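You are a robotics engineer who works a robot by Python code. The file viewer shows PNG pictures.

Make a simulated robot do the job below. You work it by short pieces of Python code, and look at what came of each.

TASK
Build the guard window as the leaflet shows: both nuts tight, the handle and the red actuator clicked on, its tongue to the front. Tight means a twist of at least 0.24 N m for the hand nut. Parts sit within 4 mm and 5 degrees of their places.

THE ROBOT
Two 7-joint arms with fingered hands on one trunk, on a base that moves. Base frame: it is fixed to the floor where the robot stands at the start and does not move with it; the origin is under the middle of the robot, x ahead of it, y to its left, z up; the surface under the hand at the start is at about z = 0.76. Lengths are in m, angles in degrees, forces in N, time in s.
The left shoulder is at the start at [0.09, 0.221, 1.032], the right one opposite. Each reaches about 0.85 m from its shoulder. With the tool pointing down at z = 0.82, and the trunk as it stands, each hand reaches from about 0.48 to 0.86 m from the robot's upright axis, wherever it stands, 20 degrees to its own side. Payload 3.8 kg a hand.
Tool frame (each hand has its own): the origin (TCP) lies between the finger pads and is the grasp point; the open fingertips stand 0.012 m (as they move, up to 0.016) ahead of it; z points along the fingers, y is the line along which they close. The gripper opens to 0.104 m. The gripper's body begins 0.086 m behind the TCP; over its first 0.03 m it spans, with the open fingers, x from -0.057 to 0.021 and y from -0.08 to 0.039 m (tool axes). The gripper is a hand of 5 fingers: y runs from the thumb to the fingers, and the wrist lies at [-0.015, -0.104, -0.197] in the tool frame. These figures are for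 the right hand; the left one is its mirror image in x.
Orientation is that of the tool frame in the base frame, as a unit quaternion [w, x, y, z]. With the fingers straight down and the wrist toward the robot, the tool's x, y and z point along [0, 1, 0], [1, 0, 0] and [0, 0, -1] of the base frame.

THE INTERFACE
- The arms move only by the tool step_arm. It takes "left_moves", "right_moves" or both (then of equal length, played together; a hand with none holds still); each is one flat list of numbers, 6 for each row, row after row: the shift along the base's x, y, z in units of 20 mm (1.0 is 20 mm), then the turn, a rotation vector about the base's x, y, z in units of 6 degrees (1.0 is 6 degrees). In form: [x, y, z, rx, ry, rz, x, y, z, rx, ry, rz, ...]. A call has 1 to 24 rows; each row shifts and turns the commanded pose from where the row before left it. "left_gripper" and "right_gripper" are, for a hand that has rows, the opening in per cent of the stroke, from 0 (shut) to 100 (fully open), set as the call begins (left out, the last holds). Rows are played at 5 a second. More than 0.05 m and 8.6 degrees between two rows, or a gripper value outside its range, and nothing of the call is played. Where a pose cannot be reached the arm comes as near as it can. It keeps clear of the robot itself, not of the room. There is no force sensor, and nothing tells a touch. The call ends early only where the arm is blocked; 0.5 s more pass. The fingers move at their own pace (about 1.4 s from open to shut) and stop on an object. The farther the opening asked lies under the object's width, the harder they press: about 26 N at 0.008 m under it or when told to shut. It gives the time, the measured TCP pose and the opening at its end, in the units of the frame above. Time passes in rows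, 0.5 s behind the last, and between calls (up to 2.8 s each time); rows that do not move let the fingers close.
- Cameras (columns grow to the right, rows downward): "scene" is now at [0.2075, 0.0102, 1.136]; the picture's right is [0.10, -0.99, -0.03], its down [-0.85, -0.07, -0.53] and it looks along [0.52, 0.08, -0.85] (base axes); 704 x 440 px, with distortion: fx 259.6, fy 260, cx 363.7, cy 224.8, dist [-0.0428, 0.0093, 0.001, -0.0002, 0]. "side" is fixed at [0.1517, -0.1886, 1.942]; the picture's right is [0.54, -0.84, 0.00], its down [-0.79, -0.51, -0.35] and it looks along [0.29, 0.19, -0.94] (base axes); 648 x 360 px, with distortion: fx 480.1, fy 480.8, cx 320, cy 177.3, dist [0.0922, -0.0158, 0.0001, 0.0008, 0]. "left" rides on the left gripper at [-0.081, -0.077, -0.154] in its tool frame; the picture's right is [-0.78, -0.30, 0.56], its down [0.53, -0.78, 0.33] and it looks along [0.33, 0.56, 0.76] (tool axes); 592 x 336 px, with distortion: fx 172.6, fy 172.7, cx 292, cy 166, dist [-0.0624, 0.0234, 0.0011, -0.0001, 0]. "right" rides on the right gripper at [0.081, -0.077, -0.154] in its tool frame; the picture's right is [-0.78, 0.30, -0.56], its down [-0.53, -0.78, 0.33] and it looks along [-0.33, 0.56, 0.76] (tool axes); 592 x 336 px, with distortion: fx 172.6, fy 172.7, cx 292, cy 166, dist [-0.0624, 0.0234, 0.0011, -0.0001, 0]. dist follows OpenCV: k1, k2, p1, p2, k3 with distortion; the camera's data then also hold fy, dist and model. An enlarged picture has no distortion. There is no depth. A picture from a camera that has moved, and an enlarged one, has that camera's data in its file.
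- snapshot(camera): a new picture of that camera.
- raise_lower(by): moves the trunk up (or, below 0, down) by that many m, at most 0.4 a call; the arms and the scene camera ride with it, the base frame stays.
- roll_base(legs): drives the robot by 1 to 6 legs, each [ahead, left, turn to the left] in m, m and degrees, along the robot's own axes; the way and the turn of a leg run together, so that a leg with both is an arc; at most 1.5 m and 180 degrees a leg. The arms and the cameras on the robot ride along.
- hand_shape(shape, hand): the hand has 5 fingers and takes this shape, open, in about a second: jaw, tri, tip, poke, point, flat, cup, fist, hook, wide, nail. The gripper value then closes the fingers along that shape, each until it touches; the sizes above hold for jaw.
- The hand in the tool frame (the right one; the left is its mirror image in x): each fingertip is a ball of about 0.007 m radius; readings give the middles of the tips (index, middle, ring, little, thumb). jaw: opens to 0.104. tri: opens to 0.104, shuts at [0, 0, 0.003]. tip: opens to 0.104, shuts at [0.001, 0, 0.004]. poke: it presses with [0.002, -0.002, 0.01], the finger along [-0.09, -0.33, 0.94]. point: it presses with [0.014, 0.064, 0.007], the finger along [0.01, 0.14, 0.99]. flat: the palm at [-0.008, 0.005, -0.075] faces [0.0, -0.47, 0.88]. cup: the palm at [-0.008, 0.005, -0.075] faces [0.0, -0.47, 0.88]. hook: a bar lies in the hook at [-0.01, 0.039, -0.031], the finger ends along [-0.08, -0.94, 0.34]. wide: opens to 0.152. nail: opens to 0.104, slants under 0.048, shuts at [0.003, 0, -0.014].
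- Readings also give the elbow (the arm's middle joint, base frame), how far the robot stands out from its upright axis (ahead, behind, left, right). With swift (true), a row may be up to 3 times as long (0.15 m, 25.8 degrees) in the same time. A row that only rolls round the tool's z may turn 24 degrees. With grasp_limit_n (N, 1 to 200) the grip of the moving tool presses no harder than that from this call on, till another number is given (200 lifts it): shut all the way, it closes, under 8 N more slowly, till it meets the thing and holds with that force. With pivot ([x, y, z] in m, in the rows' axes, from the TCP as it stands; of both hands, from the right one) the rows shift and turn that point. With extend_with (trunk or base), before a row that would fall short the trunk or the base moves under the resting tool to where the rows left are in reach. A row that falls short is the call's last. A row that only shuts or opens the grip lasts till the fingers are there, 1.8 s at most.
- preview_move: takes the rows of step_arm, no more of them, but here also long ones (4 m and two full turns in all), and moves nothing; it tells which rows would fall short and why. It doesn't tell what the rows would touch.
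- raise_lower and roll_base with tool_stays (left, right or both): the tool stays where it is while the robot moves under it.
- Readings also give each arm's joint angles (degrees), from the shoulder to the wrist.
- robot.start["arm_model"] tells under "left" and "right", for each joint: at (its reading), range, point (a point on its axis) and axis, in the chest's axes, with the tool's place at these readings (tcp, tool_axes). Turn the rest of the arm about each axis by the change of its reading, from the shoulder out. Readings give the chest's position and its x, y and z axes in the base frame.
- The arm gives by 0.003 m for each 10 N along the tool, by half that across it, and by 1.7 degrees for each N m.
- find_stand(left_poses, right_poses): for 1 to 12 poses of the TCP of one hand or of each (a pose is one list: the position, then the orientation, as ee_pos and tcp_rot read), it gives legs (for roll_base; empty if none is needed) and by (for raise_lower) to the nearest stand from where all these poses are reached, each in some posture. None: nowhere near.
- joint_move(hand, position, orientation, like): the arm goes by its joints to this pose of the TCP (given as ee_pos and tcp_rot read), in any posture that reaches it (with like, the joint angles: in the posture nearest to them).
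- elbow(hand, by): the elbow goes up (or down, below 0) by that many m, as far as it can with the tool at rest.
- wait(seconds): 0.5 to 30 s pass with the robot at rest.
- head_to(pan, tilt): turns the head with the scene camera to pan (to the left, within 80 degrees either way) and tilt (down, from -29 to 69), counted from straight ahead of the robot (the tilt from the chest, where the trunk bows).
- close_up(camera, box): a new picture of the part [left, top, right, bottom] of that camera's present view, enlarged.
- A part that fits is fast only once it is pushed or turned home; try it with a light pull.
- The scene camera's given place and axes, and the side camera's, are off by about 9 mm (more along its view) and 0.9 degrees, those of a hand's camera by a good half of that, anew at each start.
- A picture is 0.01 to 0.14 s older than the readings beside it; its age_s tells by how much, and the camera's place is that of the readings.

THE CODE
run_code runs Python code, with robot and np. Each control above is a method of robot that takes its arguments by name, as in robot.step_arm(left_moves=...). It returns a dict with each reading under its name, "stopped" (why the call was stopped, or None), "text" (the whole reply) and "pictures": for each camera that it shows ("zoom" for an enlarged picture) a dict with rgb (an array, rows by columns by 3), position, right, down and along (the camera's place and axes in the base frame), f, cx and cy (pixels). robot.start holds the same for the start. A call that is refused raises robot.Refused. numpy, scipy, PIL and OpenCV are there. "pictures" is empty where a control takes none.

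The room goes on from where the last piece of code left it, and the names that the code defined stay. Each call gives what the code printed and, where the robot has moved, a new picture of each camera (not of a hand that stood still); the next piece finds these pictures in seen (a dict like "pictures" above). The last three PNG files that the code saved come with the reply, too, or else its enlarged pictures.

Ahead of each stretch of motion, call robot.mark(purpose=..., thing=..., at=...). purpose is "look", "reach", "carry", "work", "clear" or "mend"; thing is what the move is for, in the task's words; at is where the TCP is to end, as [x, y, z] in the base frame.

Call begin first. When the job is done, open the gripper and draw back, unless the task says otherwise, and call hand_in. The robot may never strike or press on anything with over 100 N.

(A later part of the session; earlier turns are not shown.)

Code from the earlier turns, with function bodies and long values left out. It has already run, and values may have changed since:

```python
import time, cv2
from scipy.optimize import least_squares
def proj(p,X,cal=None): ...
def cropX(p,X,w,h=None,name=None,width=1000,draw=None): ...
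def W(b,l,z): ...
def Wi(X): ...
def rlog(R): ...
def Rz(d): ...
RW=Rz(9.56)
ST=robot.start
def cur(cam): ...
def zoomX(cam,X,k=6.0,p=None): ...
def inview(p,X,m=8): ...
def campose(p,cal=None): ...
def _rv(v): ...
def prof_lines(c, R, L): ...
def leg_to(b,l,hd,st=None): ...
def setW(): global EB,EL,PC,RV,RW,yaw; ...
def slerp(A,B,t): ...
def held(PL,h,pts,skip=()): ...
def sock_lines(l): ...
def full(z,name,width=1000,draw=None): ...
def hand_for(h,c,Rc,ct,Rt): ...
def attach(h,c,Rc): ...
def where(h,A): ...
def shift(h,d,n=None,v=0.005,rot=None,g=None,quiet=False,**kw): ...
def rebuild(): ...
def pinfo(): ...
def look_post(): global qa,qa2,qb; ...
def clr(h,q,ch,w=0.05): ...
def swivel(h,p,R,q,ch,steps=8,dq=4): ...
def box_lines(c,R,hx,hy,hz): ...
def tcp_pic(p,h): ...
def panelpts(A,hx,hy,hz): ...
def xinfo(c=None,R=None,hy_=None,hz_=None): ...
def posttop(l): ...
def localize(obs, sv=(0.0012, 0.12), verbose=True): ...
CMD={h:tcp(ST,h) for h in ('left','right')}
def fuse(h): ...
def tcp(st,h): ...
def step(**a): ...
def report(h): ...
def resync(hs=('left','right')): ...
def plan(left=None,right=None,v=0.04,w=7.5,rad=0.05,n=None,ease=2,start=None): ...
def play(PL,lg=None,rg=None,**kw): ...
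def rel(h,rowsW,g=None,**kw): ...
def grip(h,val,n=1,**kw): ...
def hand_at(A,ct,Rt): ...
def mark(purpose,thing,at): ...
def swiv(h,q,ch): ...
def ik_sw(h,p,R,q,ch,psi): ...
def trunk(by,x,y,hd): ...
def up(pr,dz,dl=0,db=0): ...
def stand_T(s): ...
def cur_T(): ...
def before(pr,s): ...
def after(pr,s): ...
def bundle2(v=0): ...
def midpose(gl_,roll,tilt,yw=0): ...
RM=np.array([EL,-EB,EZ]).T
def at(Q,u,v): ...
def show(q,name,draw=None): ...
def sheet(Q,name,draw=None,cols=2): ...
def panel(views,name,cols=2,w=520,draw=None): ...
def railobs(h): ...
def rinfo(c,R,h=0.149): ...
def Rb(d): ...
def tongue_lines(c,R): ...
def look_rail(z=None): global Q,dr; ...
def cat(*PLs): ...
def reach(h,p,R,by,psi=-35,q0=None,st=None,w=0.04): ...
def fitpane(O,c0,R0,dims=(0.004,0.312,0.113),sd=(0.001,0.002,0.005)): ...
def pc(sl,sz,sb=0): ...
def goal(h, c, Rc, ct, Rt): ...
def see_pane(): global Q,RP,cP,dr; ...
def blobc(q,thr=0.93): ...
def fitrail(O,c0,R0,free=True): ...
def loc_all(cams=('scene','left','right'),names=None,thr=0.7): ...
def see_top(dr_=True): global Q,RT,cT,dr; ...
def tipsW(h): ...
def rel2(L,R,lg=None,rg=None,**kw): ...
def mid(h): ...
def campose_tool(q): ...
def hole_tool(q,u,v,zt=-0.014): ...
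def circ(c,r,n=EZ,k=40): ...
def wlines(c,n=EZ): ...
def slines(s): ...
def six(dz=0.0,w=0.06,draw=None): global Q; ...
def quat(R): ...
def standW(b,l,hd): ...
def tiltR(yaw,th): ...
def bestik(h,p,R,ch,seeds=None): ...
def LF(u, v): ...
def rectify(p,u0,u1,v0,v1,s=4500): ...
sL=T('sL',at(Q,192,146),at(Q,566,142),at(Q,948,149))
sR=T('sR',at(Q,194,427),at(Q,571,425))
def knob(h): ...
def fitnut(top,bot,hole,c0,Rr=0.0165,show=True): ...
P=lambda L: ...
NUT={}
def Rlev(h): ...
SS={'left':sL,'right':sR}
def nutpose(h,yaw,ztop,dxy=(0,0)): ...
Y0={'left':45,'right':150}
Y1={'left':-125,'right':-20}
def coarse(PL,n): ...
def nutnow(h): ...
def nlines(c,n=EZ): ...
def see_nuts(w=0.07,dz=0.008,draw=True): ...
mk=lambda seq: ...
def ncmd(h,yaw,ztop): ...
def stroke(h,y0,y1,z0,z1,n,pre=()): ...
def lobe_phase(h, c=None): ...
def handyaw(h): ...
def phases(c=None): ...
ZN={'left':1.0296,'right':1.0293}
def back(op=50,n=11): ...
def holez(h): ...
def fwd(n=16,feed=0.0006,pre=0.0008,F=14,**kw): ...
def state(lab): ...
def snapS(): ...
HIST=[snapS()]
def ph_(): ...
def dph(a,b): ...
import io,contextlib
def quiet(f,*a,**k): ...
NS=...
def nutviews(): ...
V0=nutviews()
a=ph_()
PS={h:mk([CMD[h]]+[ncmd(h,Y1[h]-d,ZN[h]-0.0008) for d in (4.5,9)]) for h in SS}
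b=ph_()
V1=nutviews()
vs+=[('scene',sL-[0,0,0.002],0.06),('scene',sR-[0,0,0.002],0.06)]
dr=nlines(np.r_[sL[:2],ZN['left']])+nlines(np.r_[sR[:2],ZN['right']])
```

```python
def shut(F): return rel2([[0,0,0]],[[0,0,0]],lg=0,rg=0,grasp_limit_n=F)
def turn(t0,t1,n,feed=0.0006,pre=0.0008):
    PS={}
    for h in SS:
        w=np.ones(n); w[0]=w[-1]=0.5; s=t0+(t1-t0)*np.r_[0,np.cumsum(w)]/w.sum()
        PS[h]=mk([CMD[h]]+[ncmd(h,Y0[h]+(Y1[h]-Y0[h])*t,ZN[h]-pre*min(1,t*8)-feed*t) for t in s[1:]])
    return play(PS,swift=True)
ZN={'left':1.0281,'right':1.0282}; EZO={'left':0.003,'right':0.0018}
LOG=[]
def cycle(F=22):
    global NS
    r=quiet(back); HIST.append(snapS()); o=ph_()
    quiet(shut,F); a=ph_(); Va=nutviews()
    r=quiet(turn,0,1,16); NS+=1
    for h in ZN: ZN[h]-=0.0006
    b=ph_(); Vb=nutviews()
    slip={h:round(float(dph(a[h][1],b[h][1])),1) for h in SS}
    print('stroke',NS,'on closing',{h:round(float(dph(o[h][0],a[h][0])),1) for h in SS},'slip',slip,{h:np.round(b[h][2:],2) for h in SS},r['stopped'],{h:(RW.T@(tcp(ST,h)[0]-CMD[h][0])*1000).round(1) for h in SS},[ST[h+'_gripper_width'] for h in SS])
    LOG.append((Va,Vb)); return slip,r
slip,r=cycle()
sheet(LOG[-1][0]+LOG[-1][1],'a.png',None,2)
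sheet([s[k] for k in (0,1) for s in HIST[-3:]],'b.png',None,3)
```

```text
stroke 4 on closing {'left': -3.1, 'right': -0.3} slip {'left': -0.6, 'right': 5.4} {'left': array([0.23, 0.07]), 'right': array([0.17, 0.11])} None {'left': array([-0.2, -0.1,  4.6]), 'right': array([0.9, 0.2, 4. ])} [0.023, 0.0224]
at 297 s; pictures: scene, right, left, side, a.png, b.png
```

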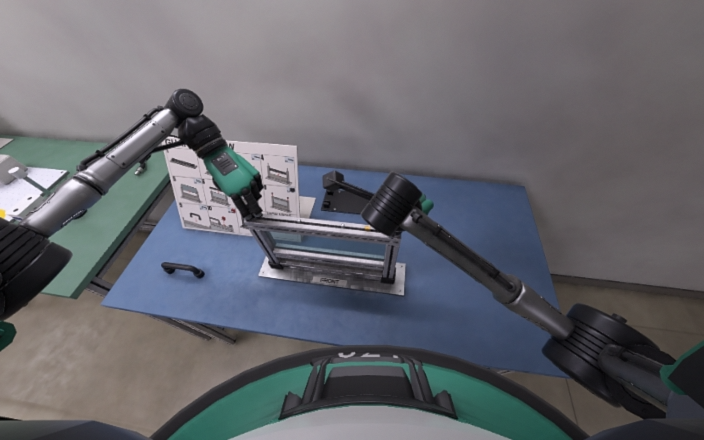

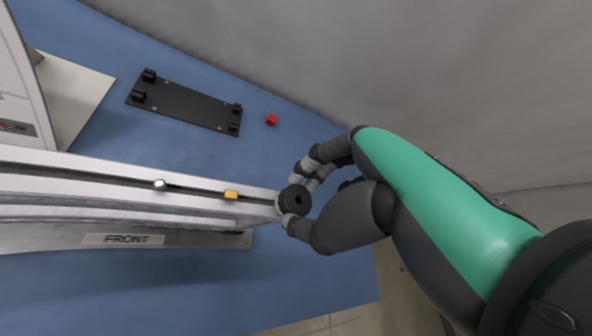

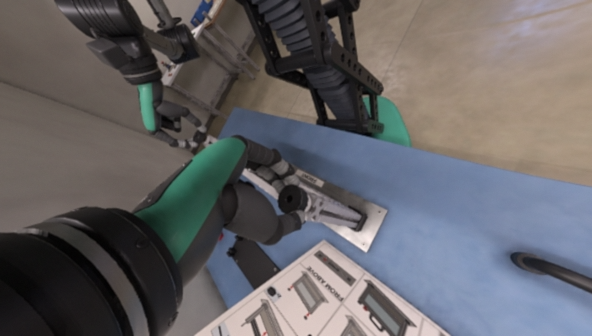

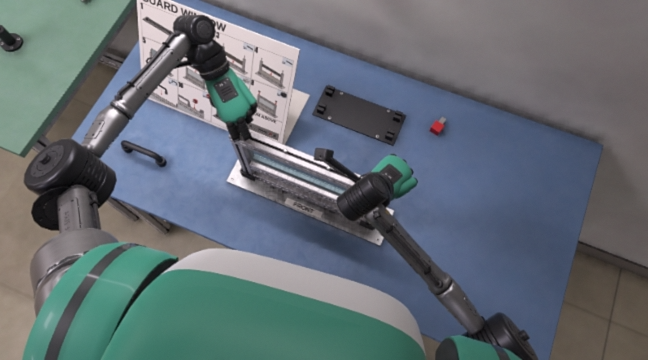

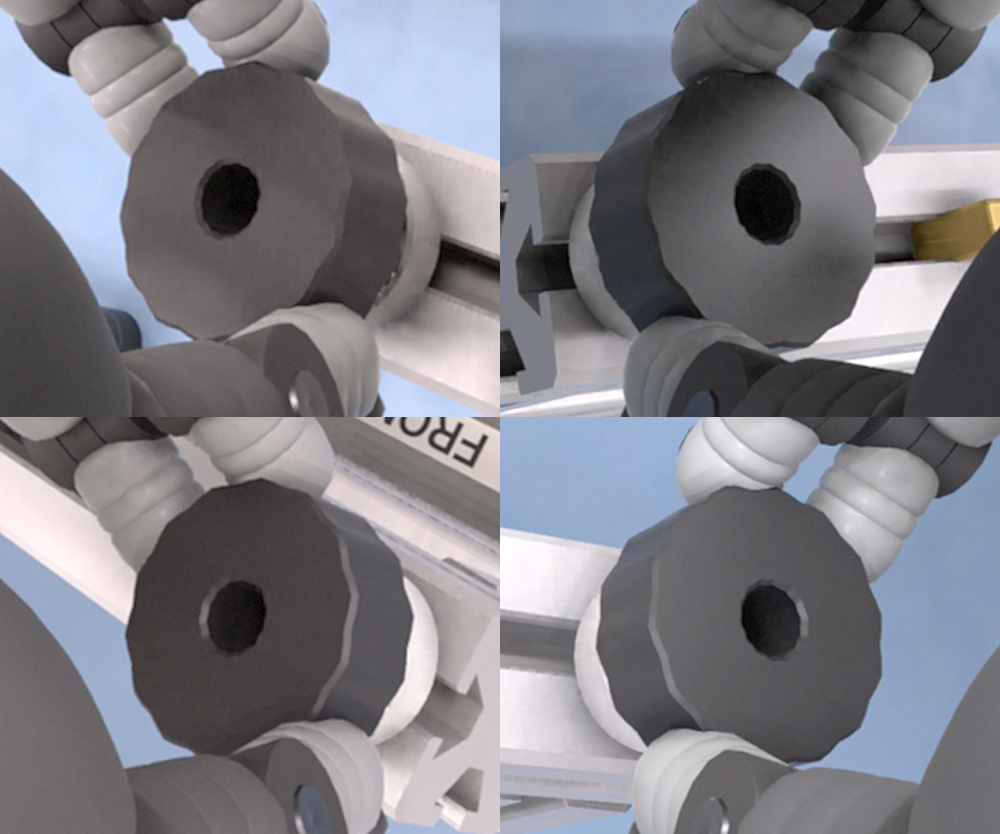

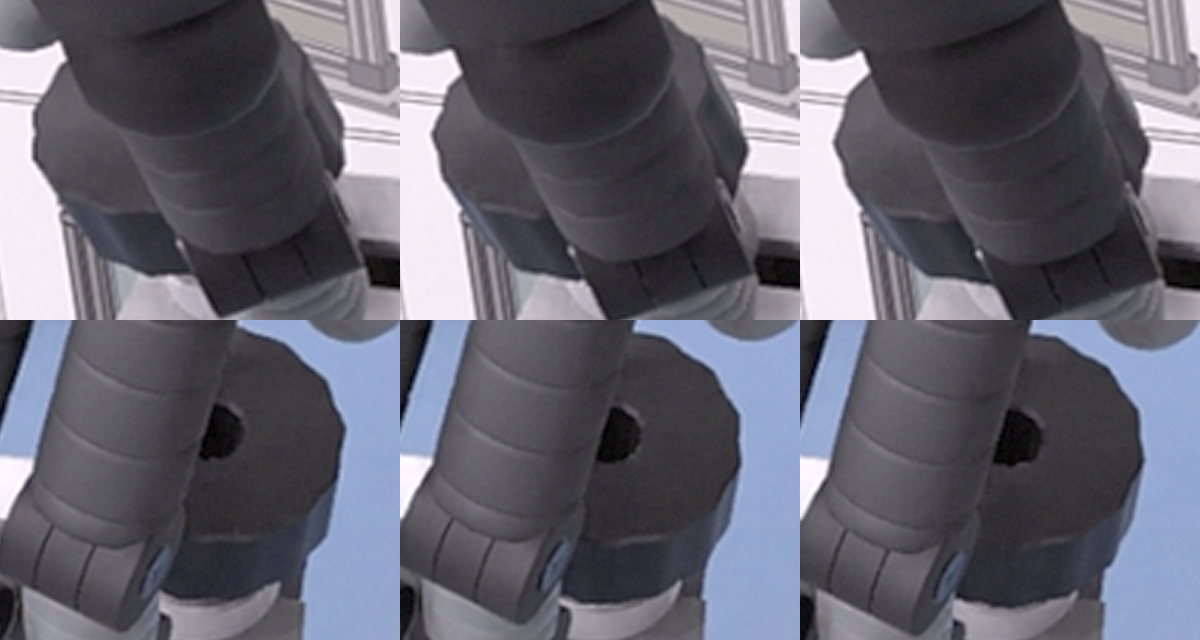

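```python
def rimz(q,h,arcs):
    # height of the knob from silhouette arcs: arcs=[(dz,a0,a1)] angles in deg about the stud, from the view direction
    t,_=campose(q); S=SS[h]; a0=np.arctan2(*(S-t)[[1,0]]); g=cv2.GaussianBlur(q['rgb'].astype(np.float32).mean(2),(0,0),1.0)
    zs=np.arange(1.022,1.034,0.0001); out=[]
    for dz,b0,b1 in arcs:
        A=a0+np.radians(np.arange(b0,b1,1.0)); X=np.stack([S[0]+0.01635*np.cos(A)[:,None]+0*zs,S[1]+0.01635*np.sin(A)[:,None]+0*zs,zs+dz+0*A[:,None]],2)
        uv=proj(q,X.reshape(-1,3)).reshape(len(A),len(zs),2).astype(np.float32); v=cv2.remap(g,uv[...,0],uv[...,1],cv2.INTER_LINEAR)
        d=np.abs(np.diff(v,axis=1)); out.append(np.mean(zs[d.argmax(1)]))
    return np.round(np.array(out)*1000,2)
for s in HIST: print(rimz(s[0],'left',[(-0.0137,135,165),(0,55,85)]),rimz(s[1],'right',[(-0.0137,180,210),(0,-45,-15)]))
```

```text
[1030.19 1028.17] [1028.66 1030.58]
[1030.6 1026.9] [1028.61 1029.98]
[1030.01 1026.47] [1028.17 1029.67]
at 297 s; pictures: none, as the robot has not moved
```

```python
ZN={'left':1.0278,'right':1.0284}
def yawerr(h): return round(float(np.degrees(rlog(tcp(ST,h)[1]@CMD[h][1].T)[2])),2)
def heights(s): return round(float(rimz(s[0],'left',[(-0.0137,135,165),(0,55,85)]).mean()),2),round(float(rimz(s[1],'right',[(-0.0137,180,210),(0,-45,-15)]).mean()),2)
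def cycle(F=22,feed=0.00047):
    global NS
    r=quiet(back); HIST.append(snapS()); o=ph_()
    quiet(shut,F); a=ph_(); Va=nutviews()
    r=quiet(turn,0,1,16,feed=feed,pre=0.0005); NS+=1
    for h in ZN: ZN[h]-=feed
    b=ph_(); Vb=nutviews()
    slip={h:round(float(dph(a[h][1],b[h][1])),1) for h in SS}; tw={h:yawerr(h) for h in SS}
    print('stroke',NS,'heights before',heights(HIST[-1]),'slip',slip,'twist',tw,r['stopped'],{h:(RW.T@(tcp(ST,h)[0]-CMD[h][0])*1000).round(1) for h in SS},[ST[h+'_gripper_width'] for h in SS])
    LOG.append((Va,Vb)); return slip,tw,r
print({h:yawerr(h) for h in SS})
for i in range(3):
    slip,tw,r=cycle()
    if r['stopped'] or max(abs(v) for v in slip.values())>8 or max(tw.values())>0.6: break
sheet(LOG[-1][0]+LOG[-1][1],'a.png',None,2)
```

```text
{'left': 0.35, 'right': 0.14}
stroke 5 heights before (1028.64, 1028.6) slip {'left': -5.7, 'right': 6.5} twist {'left': 0.49, 'right': 0.18} None {'left': array([0.1, 0.3, 4.8]), 'right': array([1.5, 0.7, 4. ])} [0.0226, 0.0252]
stroke 6 heights before (1026.99, 1028.03) slip {'left': -11.5, 'right': 7.7} twist {'left': 0.66, 'right': 0.17} None {'left': array([-1.4,  0.3,  5.2]), 'right': array([0.5, 0.6, 5. ])} [0.0221, 0.0256]
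at 318 s; pictures: scene, side, a.png
```

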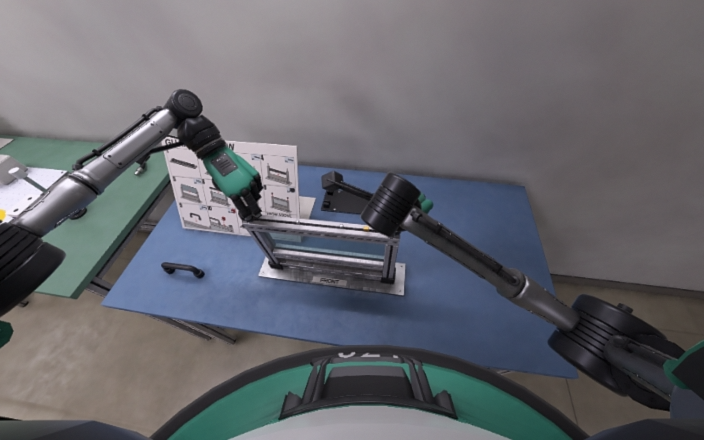

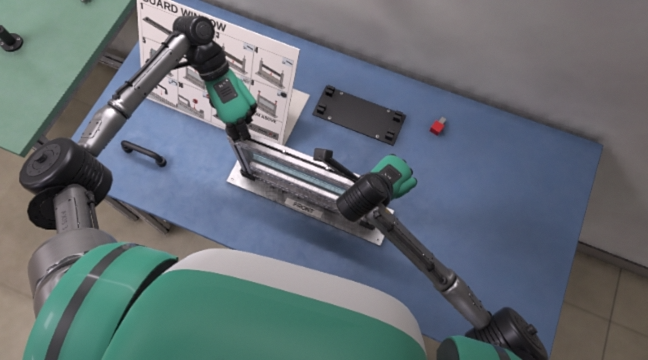

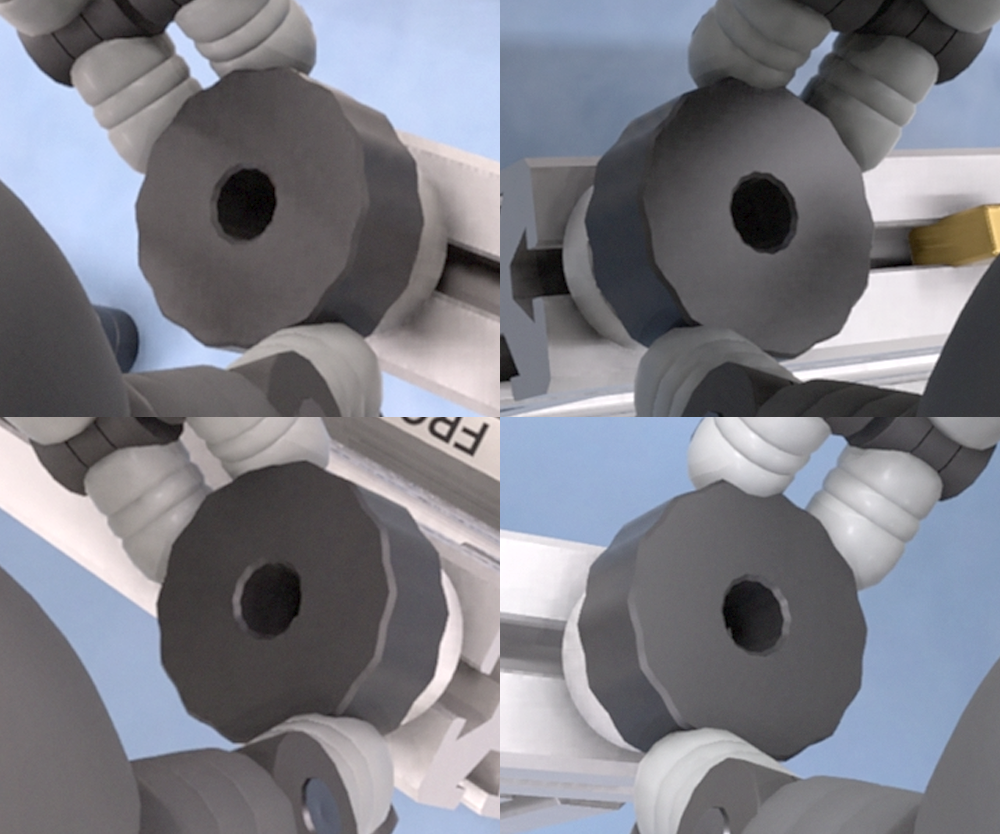

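```python
loc_all(); report('left'); report('right'); print(ST['time'],ZN)
for h in SS: print(h,tipsW(h)[[0,1,4]].round(1).tolist(),np.array(ST[h+'_fingertips'])[[0,1,4]].tolist(), (Wi(CMD[h][0])*1000).round(1))
V=nutviews()
dr=nlines(np.r_[sL[:2],ZN['left']])+nlines(np.r_[sR[:2],ZN['right']])+wlines(np.r_[sL[:2],1.0066])[1::2]+wlines(np.r_[sR[:2],1.0066])[1::2]
sheet(V,'a.png',dr,2)
Q=panel([('left',sR-[0,0,0.004],0.08),('scene',sL-[0,0,0.002],0.08),('scene',sR-[0,0,0.002],0.08),('side',sL,0.08)],'b.png',draw=dr+prof_lines(W(0.0005,0,0.9836),RM,0.36))
sheet([s[k] for k in (0,1) for s in HIST[-3:]],'c.png',None,3)
```

```text
0 scene pFL 1.22 [ 0.1 -0. ] | 1 scene pFR 1.22 [0.  0.2] | 2 scene pBR 1.21 [-0.1 -0.1] | 3 scene rFL 0.88 [-0.  -0.1] | 4 scene rBL 0.86 [-0.1  0.1] | 5 left pFL 1.13 [-0.1 -0. ] | 6 left pBL 1.23 [ 0.1 -0.2] | 7 left rFL 0.92 [0.1 0. ] | 8 left rBR 0.79 [0.  0.1] | 9 right pFR 1.15 [-0.2  0.1] | 10 right rFL 1.13 [ 0.1 -0.1] | 11 right rFR 1.05 [ 0.2 -0.1] | 12 right rBL 1.06 [-0.   0.2] | 13 right rBR 0.93 [-0.2 -0.1] | 
scene shift W mm [0.1 0.  0.1] rot W [0.   0.   0.01] res [-0.2  0.  -0.1 -0.3  0.1  0.2  0.   0.2  0.1 -0.1]
left shift W mm [0.3 0.3 0.4] rot W [ 0.   -0.04 -0.05] res [ 0.2 -0.1 -0.1  0.2 -0.   0.  -0.  -0.1]
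right shift W mm [-0.6 -0.6  0.2] rot W [-0.04  0.04  0.03] res [ 0.3 -0.1 -0.2  0.2 -0.3  0.2  0.1 -0.3  0.3  0.1]
left t 317.8 TCP W [  -2.6  165.3 1024.8] meas-cmd mm [-1.4  0.3  5.2] deg [ 0.15 -0.11  0.66] w 0.0221 q [51, 46, -52, 73, 97, -103, -110] elbW [-0.265  0.276  1.24 ] chest z 1.3631
right t 317.8 TCP W [  -1.6 -165.  1025.8] meas-cmd mm [0.5 0.6 5. ] deg [-0.08  0.27  0.18] w 0.0256 q [24, 22, -54, 120, -5, -109, 79] elbW [-0.213 -0.443  1.116] chest z 1.3631
317.8 {'left': 1.02686, 'right': 1.02746}
left [[-19.3, 154.9, 1020.5], [-3.8, 146.7, 1020.8], [9.6, 183.1, 1021.6]] [[-0.008, 0.018, 0.0042], [0.0095, 0.016, 0.0041], [0.0, -0.0216, 0.0032]] [  -1.2  165.  1019.6]
right [[20.0, -163.5, 1022.1], [12.1, -180.8, 1022.2], [-21.7, -157.2, 1023.3]] [[0.0087, 0.0198, 0.0042], [-0.0103, 0.0182, 0.0035], [0.0005, -0.0216, 0.0023]] [  -2.2 -165.6 1020.8]
at 318 s; pictures: a.png, b.png, c.png
```

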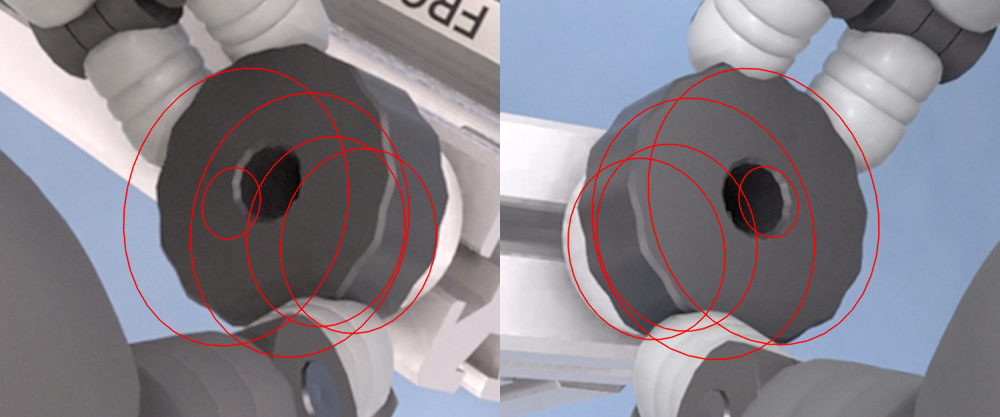

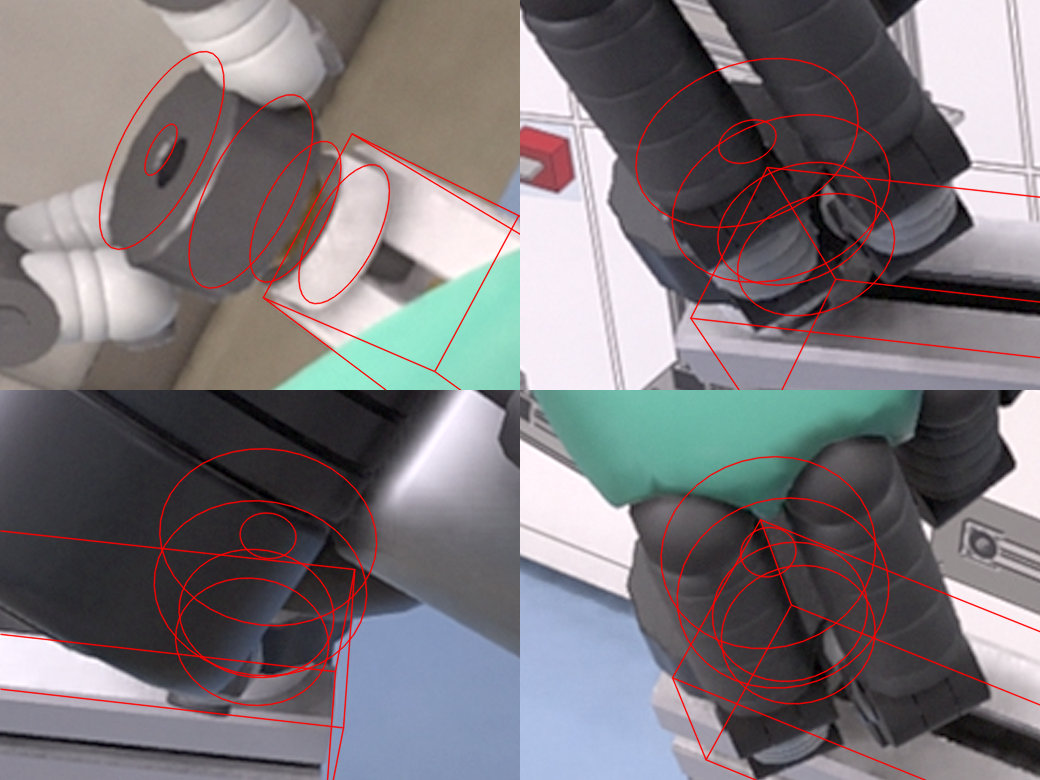

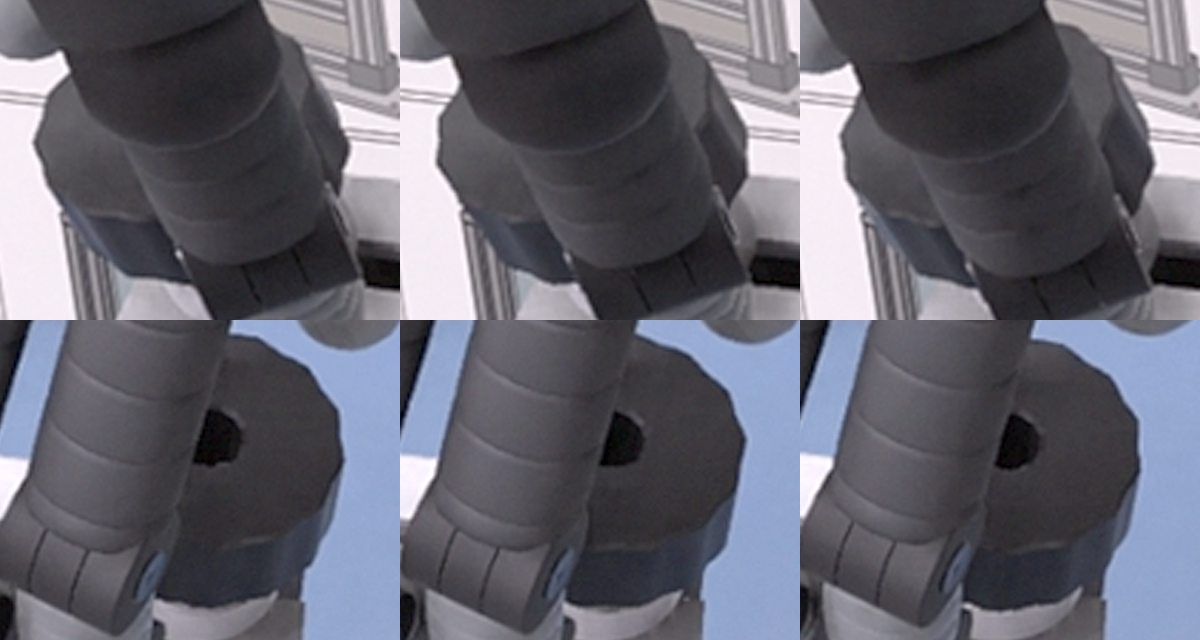

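```python
r=quiet(back); HIST.append(snapS()); print(r['stopped'],ST['time'])
quiet(loc_all); report('left'); report('right'); print(heights(HIST[-1]))
V=nutviews()
sheet(V,'a.png',dr,2)
vs=[('scene',sL-[0,0,0.002],0.08),('scene',sR-[0,0,0.002],0.08),('side',sR,0.08)]
for h,S in (('left',sR),('right',sL)):
    if inview(cur(h),S): vs.append((h,S-[0,0,0.004],0.08))
Q=panel(vs,'b.png',draw=dr+prof_lines(W(0.0005,0,0.9836),RM,0.36))
```

```text
None 322.4
left t 322.4 TCP W [   1.3  165.5 1025.6] meas-cmd mm [ 0.  -0.2  5.5] deg [0.02 0.04 0.47] w 0.0525 q [27, 54, -44, 119, 20, -93, 83] elbW [-0.345  0.297  1.207] chest z 1.3635
right t 322.4 TCP W [   1.7 -163.8 1026.6] meas-cmd mm [3.4 0.6 5.3] deg [-0.06 -0.4   0.07] w 0.0518 q [54, 26, -62, 81, 95, -98, -91] elbW [-0.108 -0.446  1.217] chest z 1.3635
(1026.97, 1027.53)
at 322 s; pictures: scene, right, left, side, a.png, b.png
```

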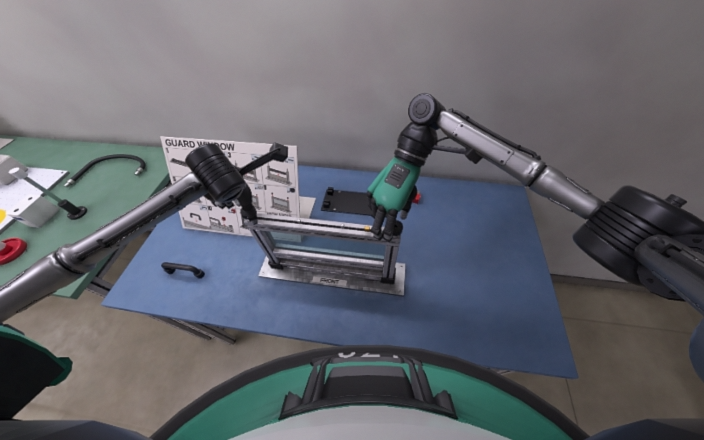

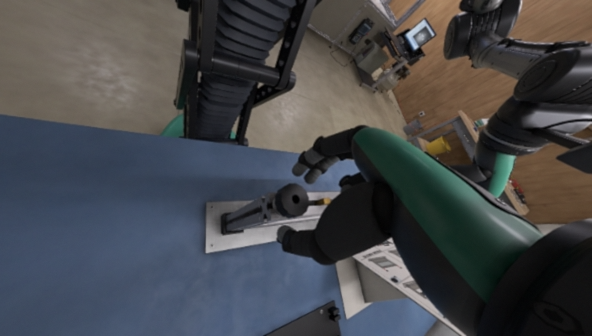

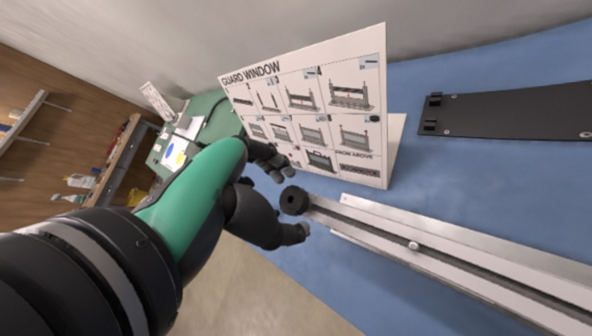

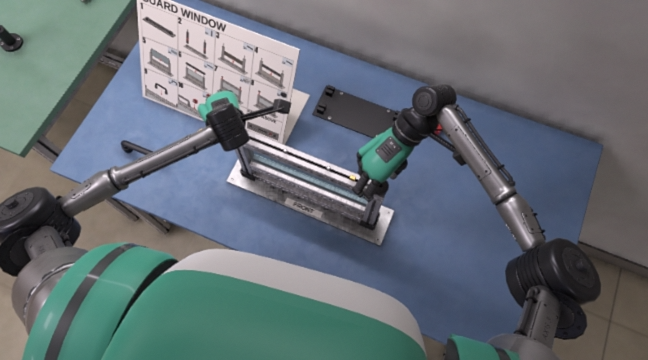

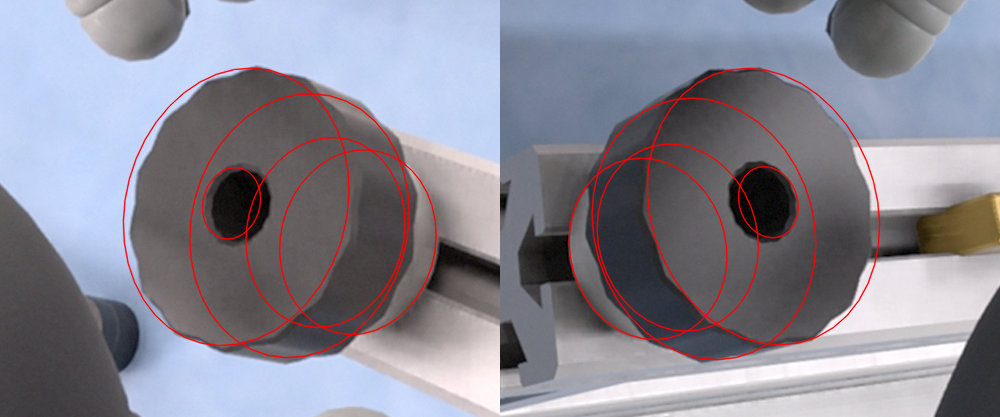

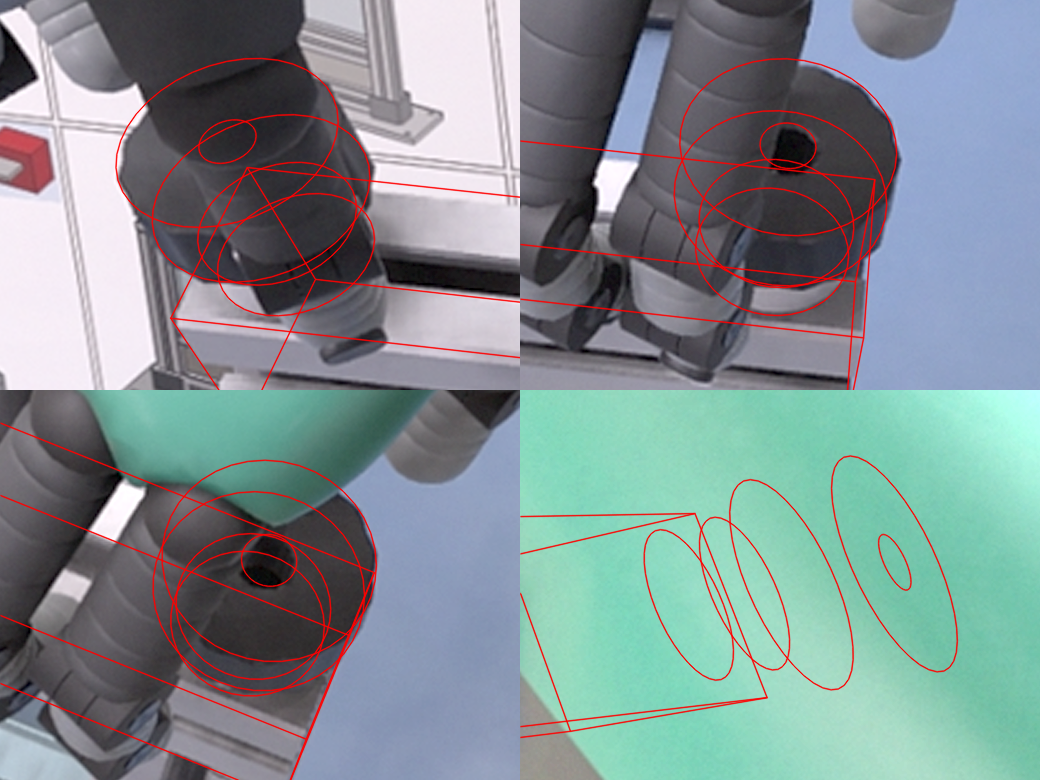

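```python
def arcphase(z,c,A,half=0.004):
    Rr=np.linspace(0.0163-half,0.0163+half,81)
    X=c+Rr[None,:,None]*np.stack([np.cos(A),np.sin(A),0*A],1)[:,None,:]
    uv=proj(z,X.reshape(-1,3)).reshape(len(A),len(Rr),2).astype(np.float32)
    g=cv2.remap(z['rgb'].astype(np.float32).mean(2),uv[...,0],uv[...,1],cv2.INTER_LINEAR)
    d=np.diff(cv2.GaussianBlur(np.sqrt(g),(0,0),1.0),axis=1).clip(0)
    r=np.array([(row[max(i-3,0):i+4]@np.arange(max(i-3,0),min(i+4,len(row))))/(row[max(i-3,0):i+4].sum()+1e-9) for row in d for i in [row.argmax()]])
    r=Rr[0]+(r+0.5)*(Rr[1]-Rr[0]); return c+r[:,None]*np.stack([np.cos(A),np.sin(A),0*A],1)
def nutfit(h,z=None,c=None,draw=None):
    c=np.r_[SS[h][:2],ZN[h]] if c is None else c
    z=z or zoomX(h,c,k=6); t,_=campose(z); a0=np.arctan2(*(c-t)[[1,0]]); s=1 if h=='right' else -1
    A1=a0+s*np.radians(np.linspace(-65,20,86)); A2=a0+np.pi+s*np.radians(np.linspace(-55,30,86)*(-1)*(-1))
    for it in range(2):
        half=0.0045 if it==0 else 0.002
        E1=arcphase(z,c,A1,half); E2=arcphase(z,c-[0,0,0.0137],A2,half)
        def f(x,lob=True):
            r=[]
            for E,k in ((E1,0),(E2,1)):
                d=E[:,:2]-c[:2]-x[:2]; a=np.arctan2(d[:,1],d[:,0]); r.append((np.linalg.norm(d,axis=1)-0.0163-x[4+k]-x[2]*np.cos(12*a)-x[3]*np.sin(12*a))*1000)
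            return np.r_[np.concatenate(r),x[4:6]*1000*1.0]
        sol=least_squares(f,np.zeros(6),loss='soft_l1',f_scale=0.08,x_scale=1e-3); x=sol.x; c=c+[x[0],x[1],0]
    if draw is not None: draw+= [E1,E2]
    return np.degrees(np.arctan2(x[3],x[2]))/12%30,np.hypot(x[2],x[3])*1000,np.median(np.abs(sol.fun)),RW.T@(c-np.r_[SS[h][:2],ZN[h]])*1000
D_=[]
for h in SS: print(h,nutfit(h,draw=D_))
sheet(nutviews(),'a.png',D_,2)
for k,(Va,Vb) in enumerate(LOG):
    for i,h in enumerate(SS):
        a=nutfit(h,Va[i]); b=nutfit(h,Vb[i]); print(k+4,h,'turned mod30 + 20:',round((b[0]-a[0]+20+15)%30-15,1),np.round(a[1:3],2),np.round(b[1:3],2),a[3][:2].round(1),b[3][:2].round(1))
```

```text
left (np.float64(10.800199663451442), np.float64(0.21840458723898334), np.float64(0.07745913396820553), array([ 0.0379, -1.0323,  0.    ]))
right (np.float64(12.273254509807812), np.float64(0.20002487662371565), np.float64(0.07892067835794091), array([-0.1167, -1.3107,  0.    ]))
4 left turned mod30 + 20: 2.5 [0.19 0.11] [0.24 0.08] [0.1 1.5] [-0.4 -0.4]
4 right turned mod30 + 20: 2.2 [0.22 0.12] [0.21 0.09] [0. 0.] [ 0.  -0.5]
5 left turned mod30 + 20: -0.1 [0.15 0.11] [0.2 0.1] [-0.4 -0.1] [-0.7  0.7]
5 right turned mod30 + 20: 0.9 [0.17 0.13] [0.2  0.09] [ 0.2 -0.6] [0.6 0.7]
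6 left turned mod30 + 20: -7.4 [0.18 0.1 ] [0.64 0.97] [ 0.5 -1.8] [3.2 3. ]
6 right turned mod30 + 20: -2.6 [0.21 0.13] [0.22 0.08] [ 1.  -0.6] [0.2 1.5]
at 322 s; pictures: a.png
```

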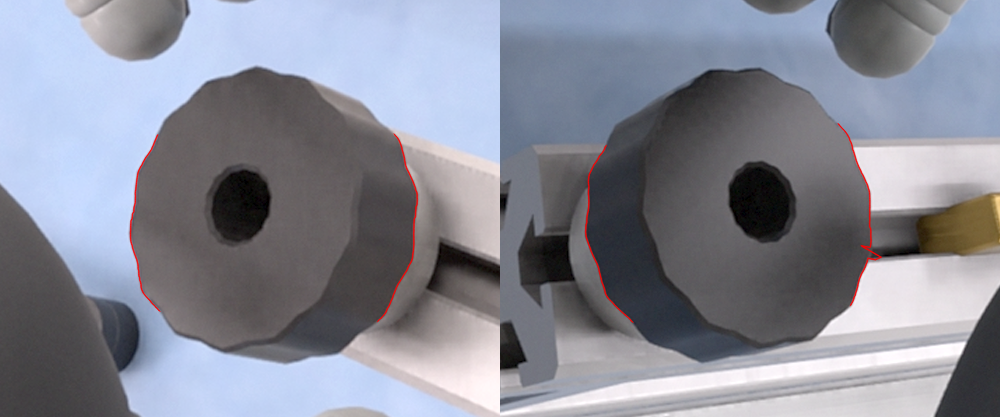

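```python
a=nutfit('left',LOG[-1][0][0]); b=nutfit('left'); print('left stroke 6, rest to rest',round((b[0]-a[0]+20+15)%30-15,1))
a=nutfit('right',LOG[-1][0][1]); b=nutfit('right'); print('right',round((b[0]-a[0]+20+15)%30-15,1))
EZO={'left':0.0052,'right':0.005}; ZN={'left':1.0262,'right':1.0267}
NUT['left']=(np.array([0.0004,-0.0017,-0.0038]),NUT['left'][1]); NUT['right']=(np.array([0.0006,0.001,-0.004]),NUT['right'][1])
YAW=dict(Y0)
def goto(yaws,n=1,**kw):
    PS={}
    for h in yaws:
        w=np.ones(n)
        if n>2: w[0]=w[-1]=0.6
        s=np.cumsum(w)/w.sum(); z0=ZN[h]; dz=(yaws[h]-YAW[h])/360*0.001 if kw.get('feed',True) else 0
        PS[h]=mk([CMD[h]]+[ncmd(h,YAW[h]+(yaws[h]-YAW[h])*t,z0+dz*t) for t in s]); YAW[h]=yaws[h]; ZN[h]+=dz
    return quiet(play,PS,swift=n>2)
def read():
    quiet(loc_all); o={}
    for h in SS:
        p,R=tcp(ST,h); c=p+R@(NUT[h][0]); c=np.r_[c[:2],ZN[h]]
        f=nutfit(h,c=c); o[h]=dict(ph=f[0],amp=f[1],err=f[2],off=f[3][:2].round(1),tw=yawerr(h),yaw=handyaw(h),mc=(RW.T@(p-CMD[h][0])*1000).round(1))
    return o
def seg(dy,hs=('left','right'),n=5):
    global RD0
    r=goto({h:YAW[h]-dy for h in hs},n); o=read()
    for h in hs:
        lag=(o[h]['ph']-RD0[h]['ph']+dy+5)%30-5
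        print(h,'yaw',YAW[h],'lag mod 30: %.1f'%lag,'amp %.2f err %.2f'%(o[h]['amp'],o[h]['err']),'off',o[h]['off'],'twist',o[h]['tw'],'mc',o[h]['mc'],'w',ST[h+'_gripper_width'],r['stopped'])
        o[h]['lag']=lag
    RD0=o; return o
goto(dict(YAW),1); quiet(shut,200); RD0=read(); print(RD0)
o=seg(45)
sheet(nutviews(),'a.png',None,2)
```

```text
left stroke 6, rest to rest 4.4
right -0.6
{'left': {'ph': np.float64(10.344128503143027), 'amp': np.float64(0.22535196537756855), 'err': np.float64(0.09126403258289464), 'off': array([1. , 0.2]), 'tw': 0.41, 'yaw': np.float64(54.978588616837364), 'mc': array([0.1, 0.9, 4.5])}, 'right': {'ph': np.float64(13.015766287022794), 'amp': np.float64(0.20724724965979868), 'err': np.float64(0.11600456827198799), 'off': array([ 0.2, -0.7]), 'tw': 0.02, 'yaw': np.float64(159.57376081836335), 'mc': array([ 3.2, -0.8,  4.4])}}
left yaw 0 lag mod 30: 4.0 amp 0.17 err 0.11 off [ 0.2 -0.2] twist 0.58 mc [-0.4  0.9  4.8] w 0.0217 None
right yaw 105 lag mod 30: 1.9 amp 0.21 err 0.09 off [1.4 0.2] twist 0.25 mc [ 2.6 -0.8  5. ] w 0.0221 None
at 327 s; pictures: scene, right, left, side, a.png
```

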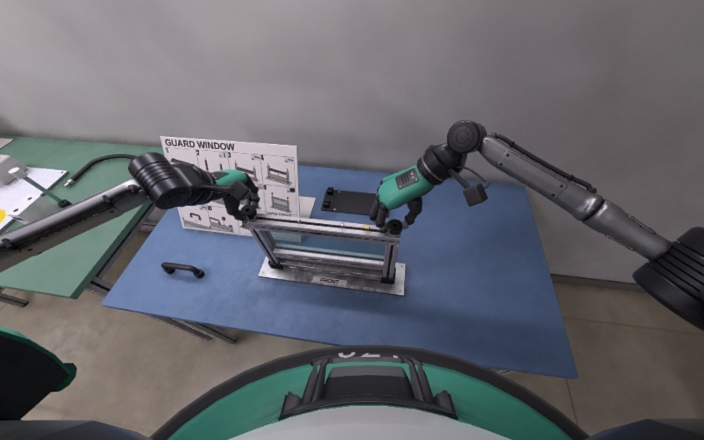

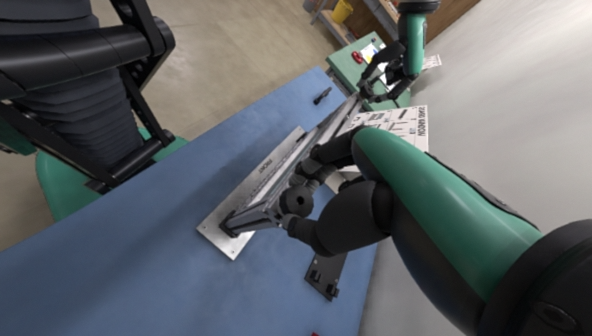

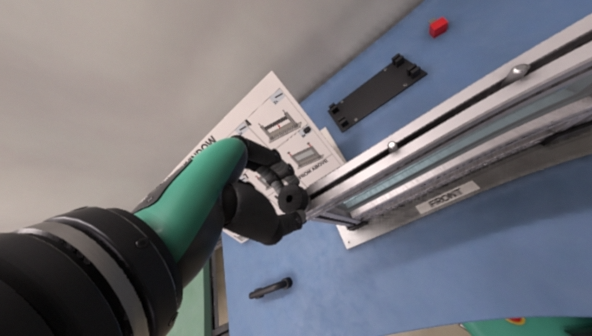

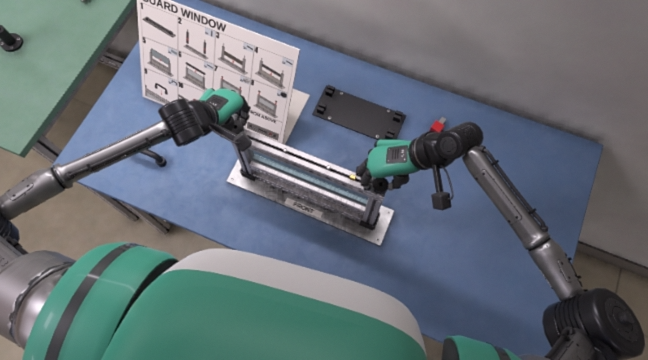

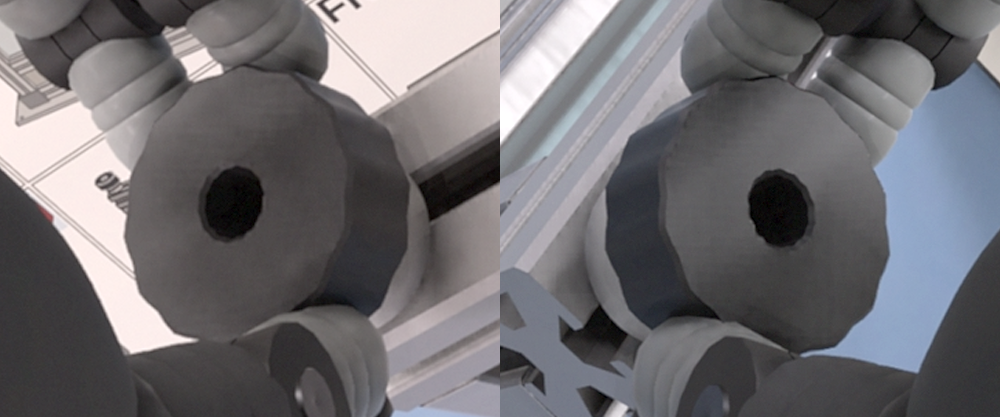

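```python
for dy in (45,45,40):
    o=seg(dy)
    if max(o[h]['lag'] for h in SS)>8: break
sheet(nutviews(),'a.png',None,2)
```

```text
left yaw -45 lag mod 30: -1.8 amp 0.20 err 0.10 off [-0.2 -0.7] twist 0.4 mc [-0.3  0.1  5.4] w 0.0216 None
right yaw 60 lag mod 30: 0.5 amp 0.21 err 0.09 off [ 1.8 -1.2] twist 0.18 mc [ 2.1 -1.4  5.2] w 0.0217 None
left yaw -90 lag mod 30: -2.4 amp 0.23 err 0.08 off [-1.3 -0.6] twist 0.48 mc [-1.1 -0.6  5.6] w 0.0211 None
right yaw 15 lag mod 30: -2.1 amp 0.21 err 0.10 off [ 0.1 -0.9] twist -0.01 mc [ 0.6 -0.4  5.5] w 0.0217 None
left yaw -130 lag mod 30: 2.4 amp 0.22 err 0.09 off [-1.4  0.4] twist 0.52 mc [-0.8 -0.4  5.3] w 0.0212 None
right yaw -25 lag mod 30: 1.2 amp 0.21 err 0.09 off [-0.3 -1. ] twist 0.38 mc [0.7 0.2 5.3] w 0.0217 None
at 332 s; pictures: scene, right, left, side, a.png
```

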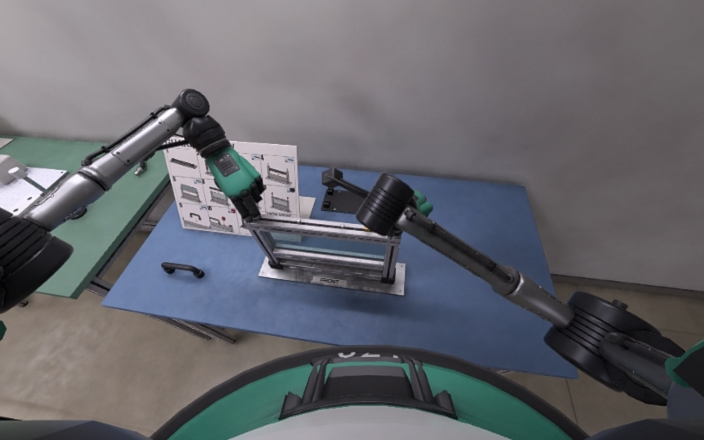

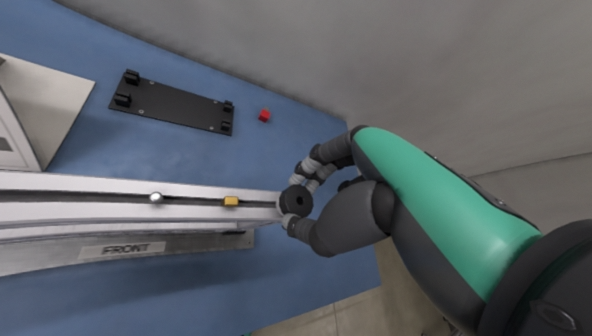

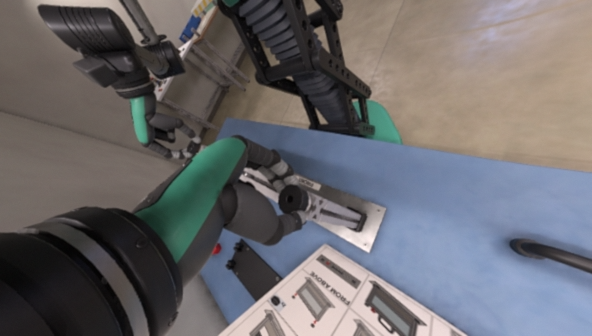

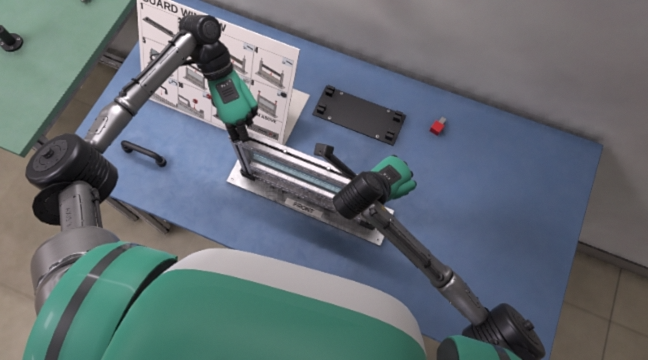

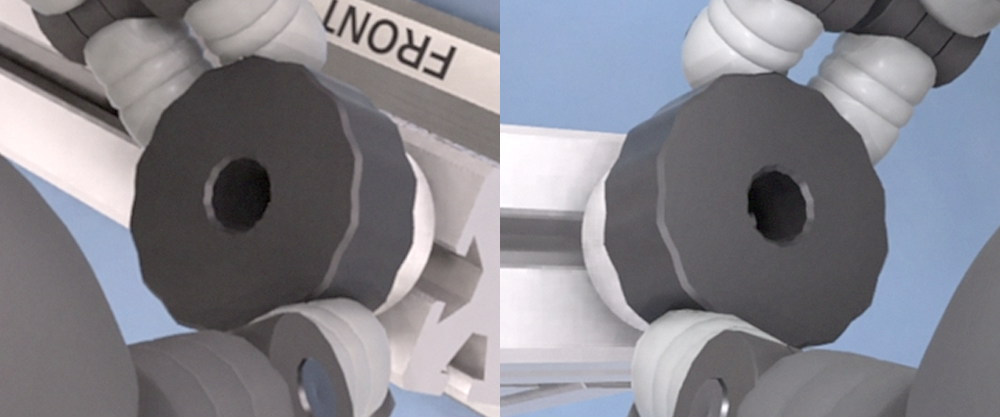

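```python
qg=panel([('left',sR-[0,0,0.006],0.045)],'b.png',cols=1,w=700)
def back2(hs=('left','right'),op=50,n=11,to=None):
    PB={}
    for h in hs:
        y1=(to or Y0)[h]
        w=np.ones(n); w[0]=w[-1]=0.5; s=np.cumsum(w)/w.sum()
        PB[h]=mk([CMD[h],CMD[h]]+[ncmd(h,YAW[h]+(y1-YAW[h])*t,ZN[h]) for t in s]); YAW[h]=y1
    return quiet(play,PB,lg=op if 'left' in hs else None,rg=op if 'right' in hs else None,swift=True)
r=back2(); HIST.append(snapS()); print(heights(HIST[-1]),ZN)
quiet(shut,200); RD0=read(); print({h:(round(RD0[h]['ph'],1),RD0[h]['tw'],RD0[h]['mc']) for h in SS})
for dy in (45,45,45,40):
    o=seg(dy)
    if max(o[h]['lag'] for h in SS)>7 or min(o[h]['lag'] for h in SS)<-4: break
sheet(nutviews(),'a.png',None,2)
```

```text
(1025.8, 1027.36) {'left': 1.025713888888889, 'right': 1.026213888888889}
{'left': (np.float64(18.0), 0.37, array([-1.7,  0.2,  5.4])), 'right': (np.float64(22.2), 0.06, array([ 3.4, -0.9,  4.5]))}
left yaw 0 lag mod 30: -2.5 amp 0.17 err 0.14 off [-0.2 -1.6] twist 0.46 mc [-0.9 -0.1  5.6] w 0.021 None
right yaw 105 lag mod 30: 1.4 amp 0.26 err 0.13 off [-0.2  0. ] twist 0.38 mc [ 2.7 -1.4  5.1] w 0.021 None
left yaw -45 lag mod 30: 2.9 amp 0.24 err 0.10 off [-1.1 -2.1] twist 0.36 mc [-0.7 -0.7  6.1] w 0.0216 None
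right yaw 60 lag mod 30: -2.6 amp 0.19 err 0.12 off [-0.2 -0. ] twist 0.29 mc [ 2.  -1.5  5.2] w 0.0204 None
left yaw -90 lag mod 30: 2.0 amp 0.20 err 0.11 off [-2.9 -1.1] twist 0.75 mc [-1.4 -0.1  5.9] w 0.0227 None
right yaw 15 lag mod 30: -0.1 amp 0.19 err 0.11 off [-0.7  0.8] twist 0.39 mc [ 0.2 -0.4  5.5] w 0.02 None
left yaw -130 lag mod 30: -4.6 amp 0.20 err 0.11 off [-2.   0.5] twist 0.66 mc [-0.7  0.2  6. ] w 0.0215 None
right yaw -25 lag mod 30: 0.0 amp 0.21 err 0.09 off [0.3 0.7] twist 0.32 mc [0.6 0.1 5.4] w 0.0202 None
at 345 s; pictures: scene, side, b.png, a.png
```

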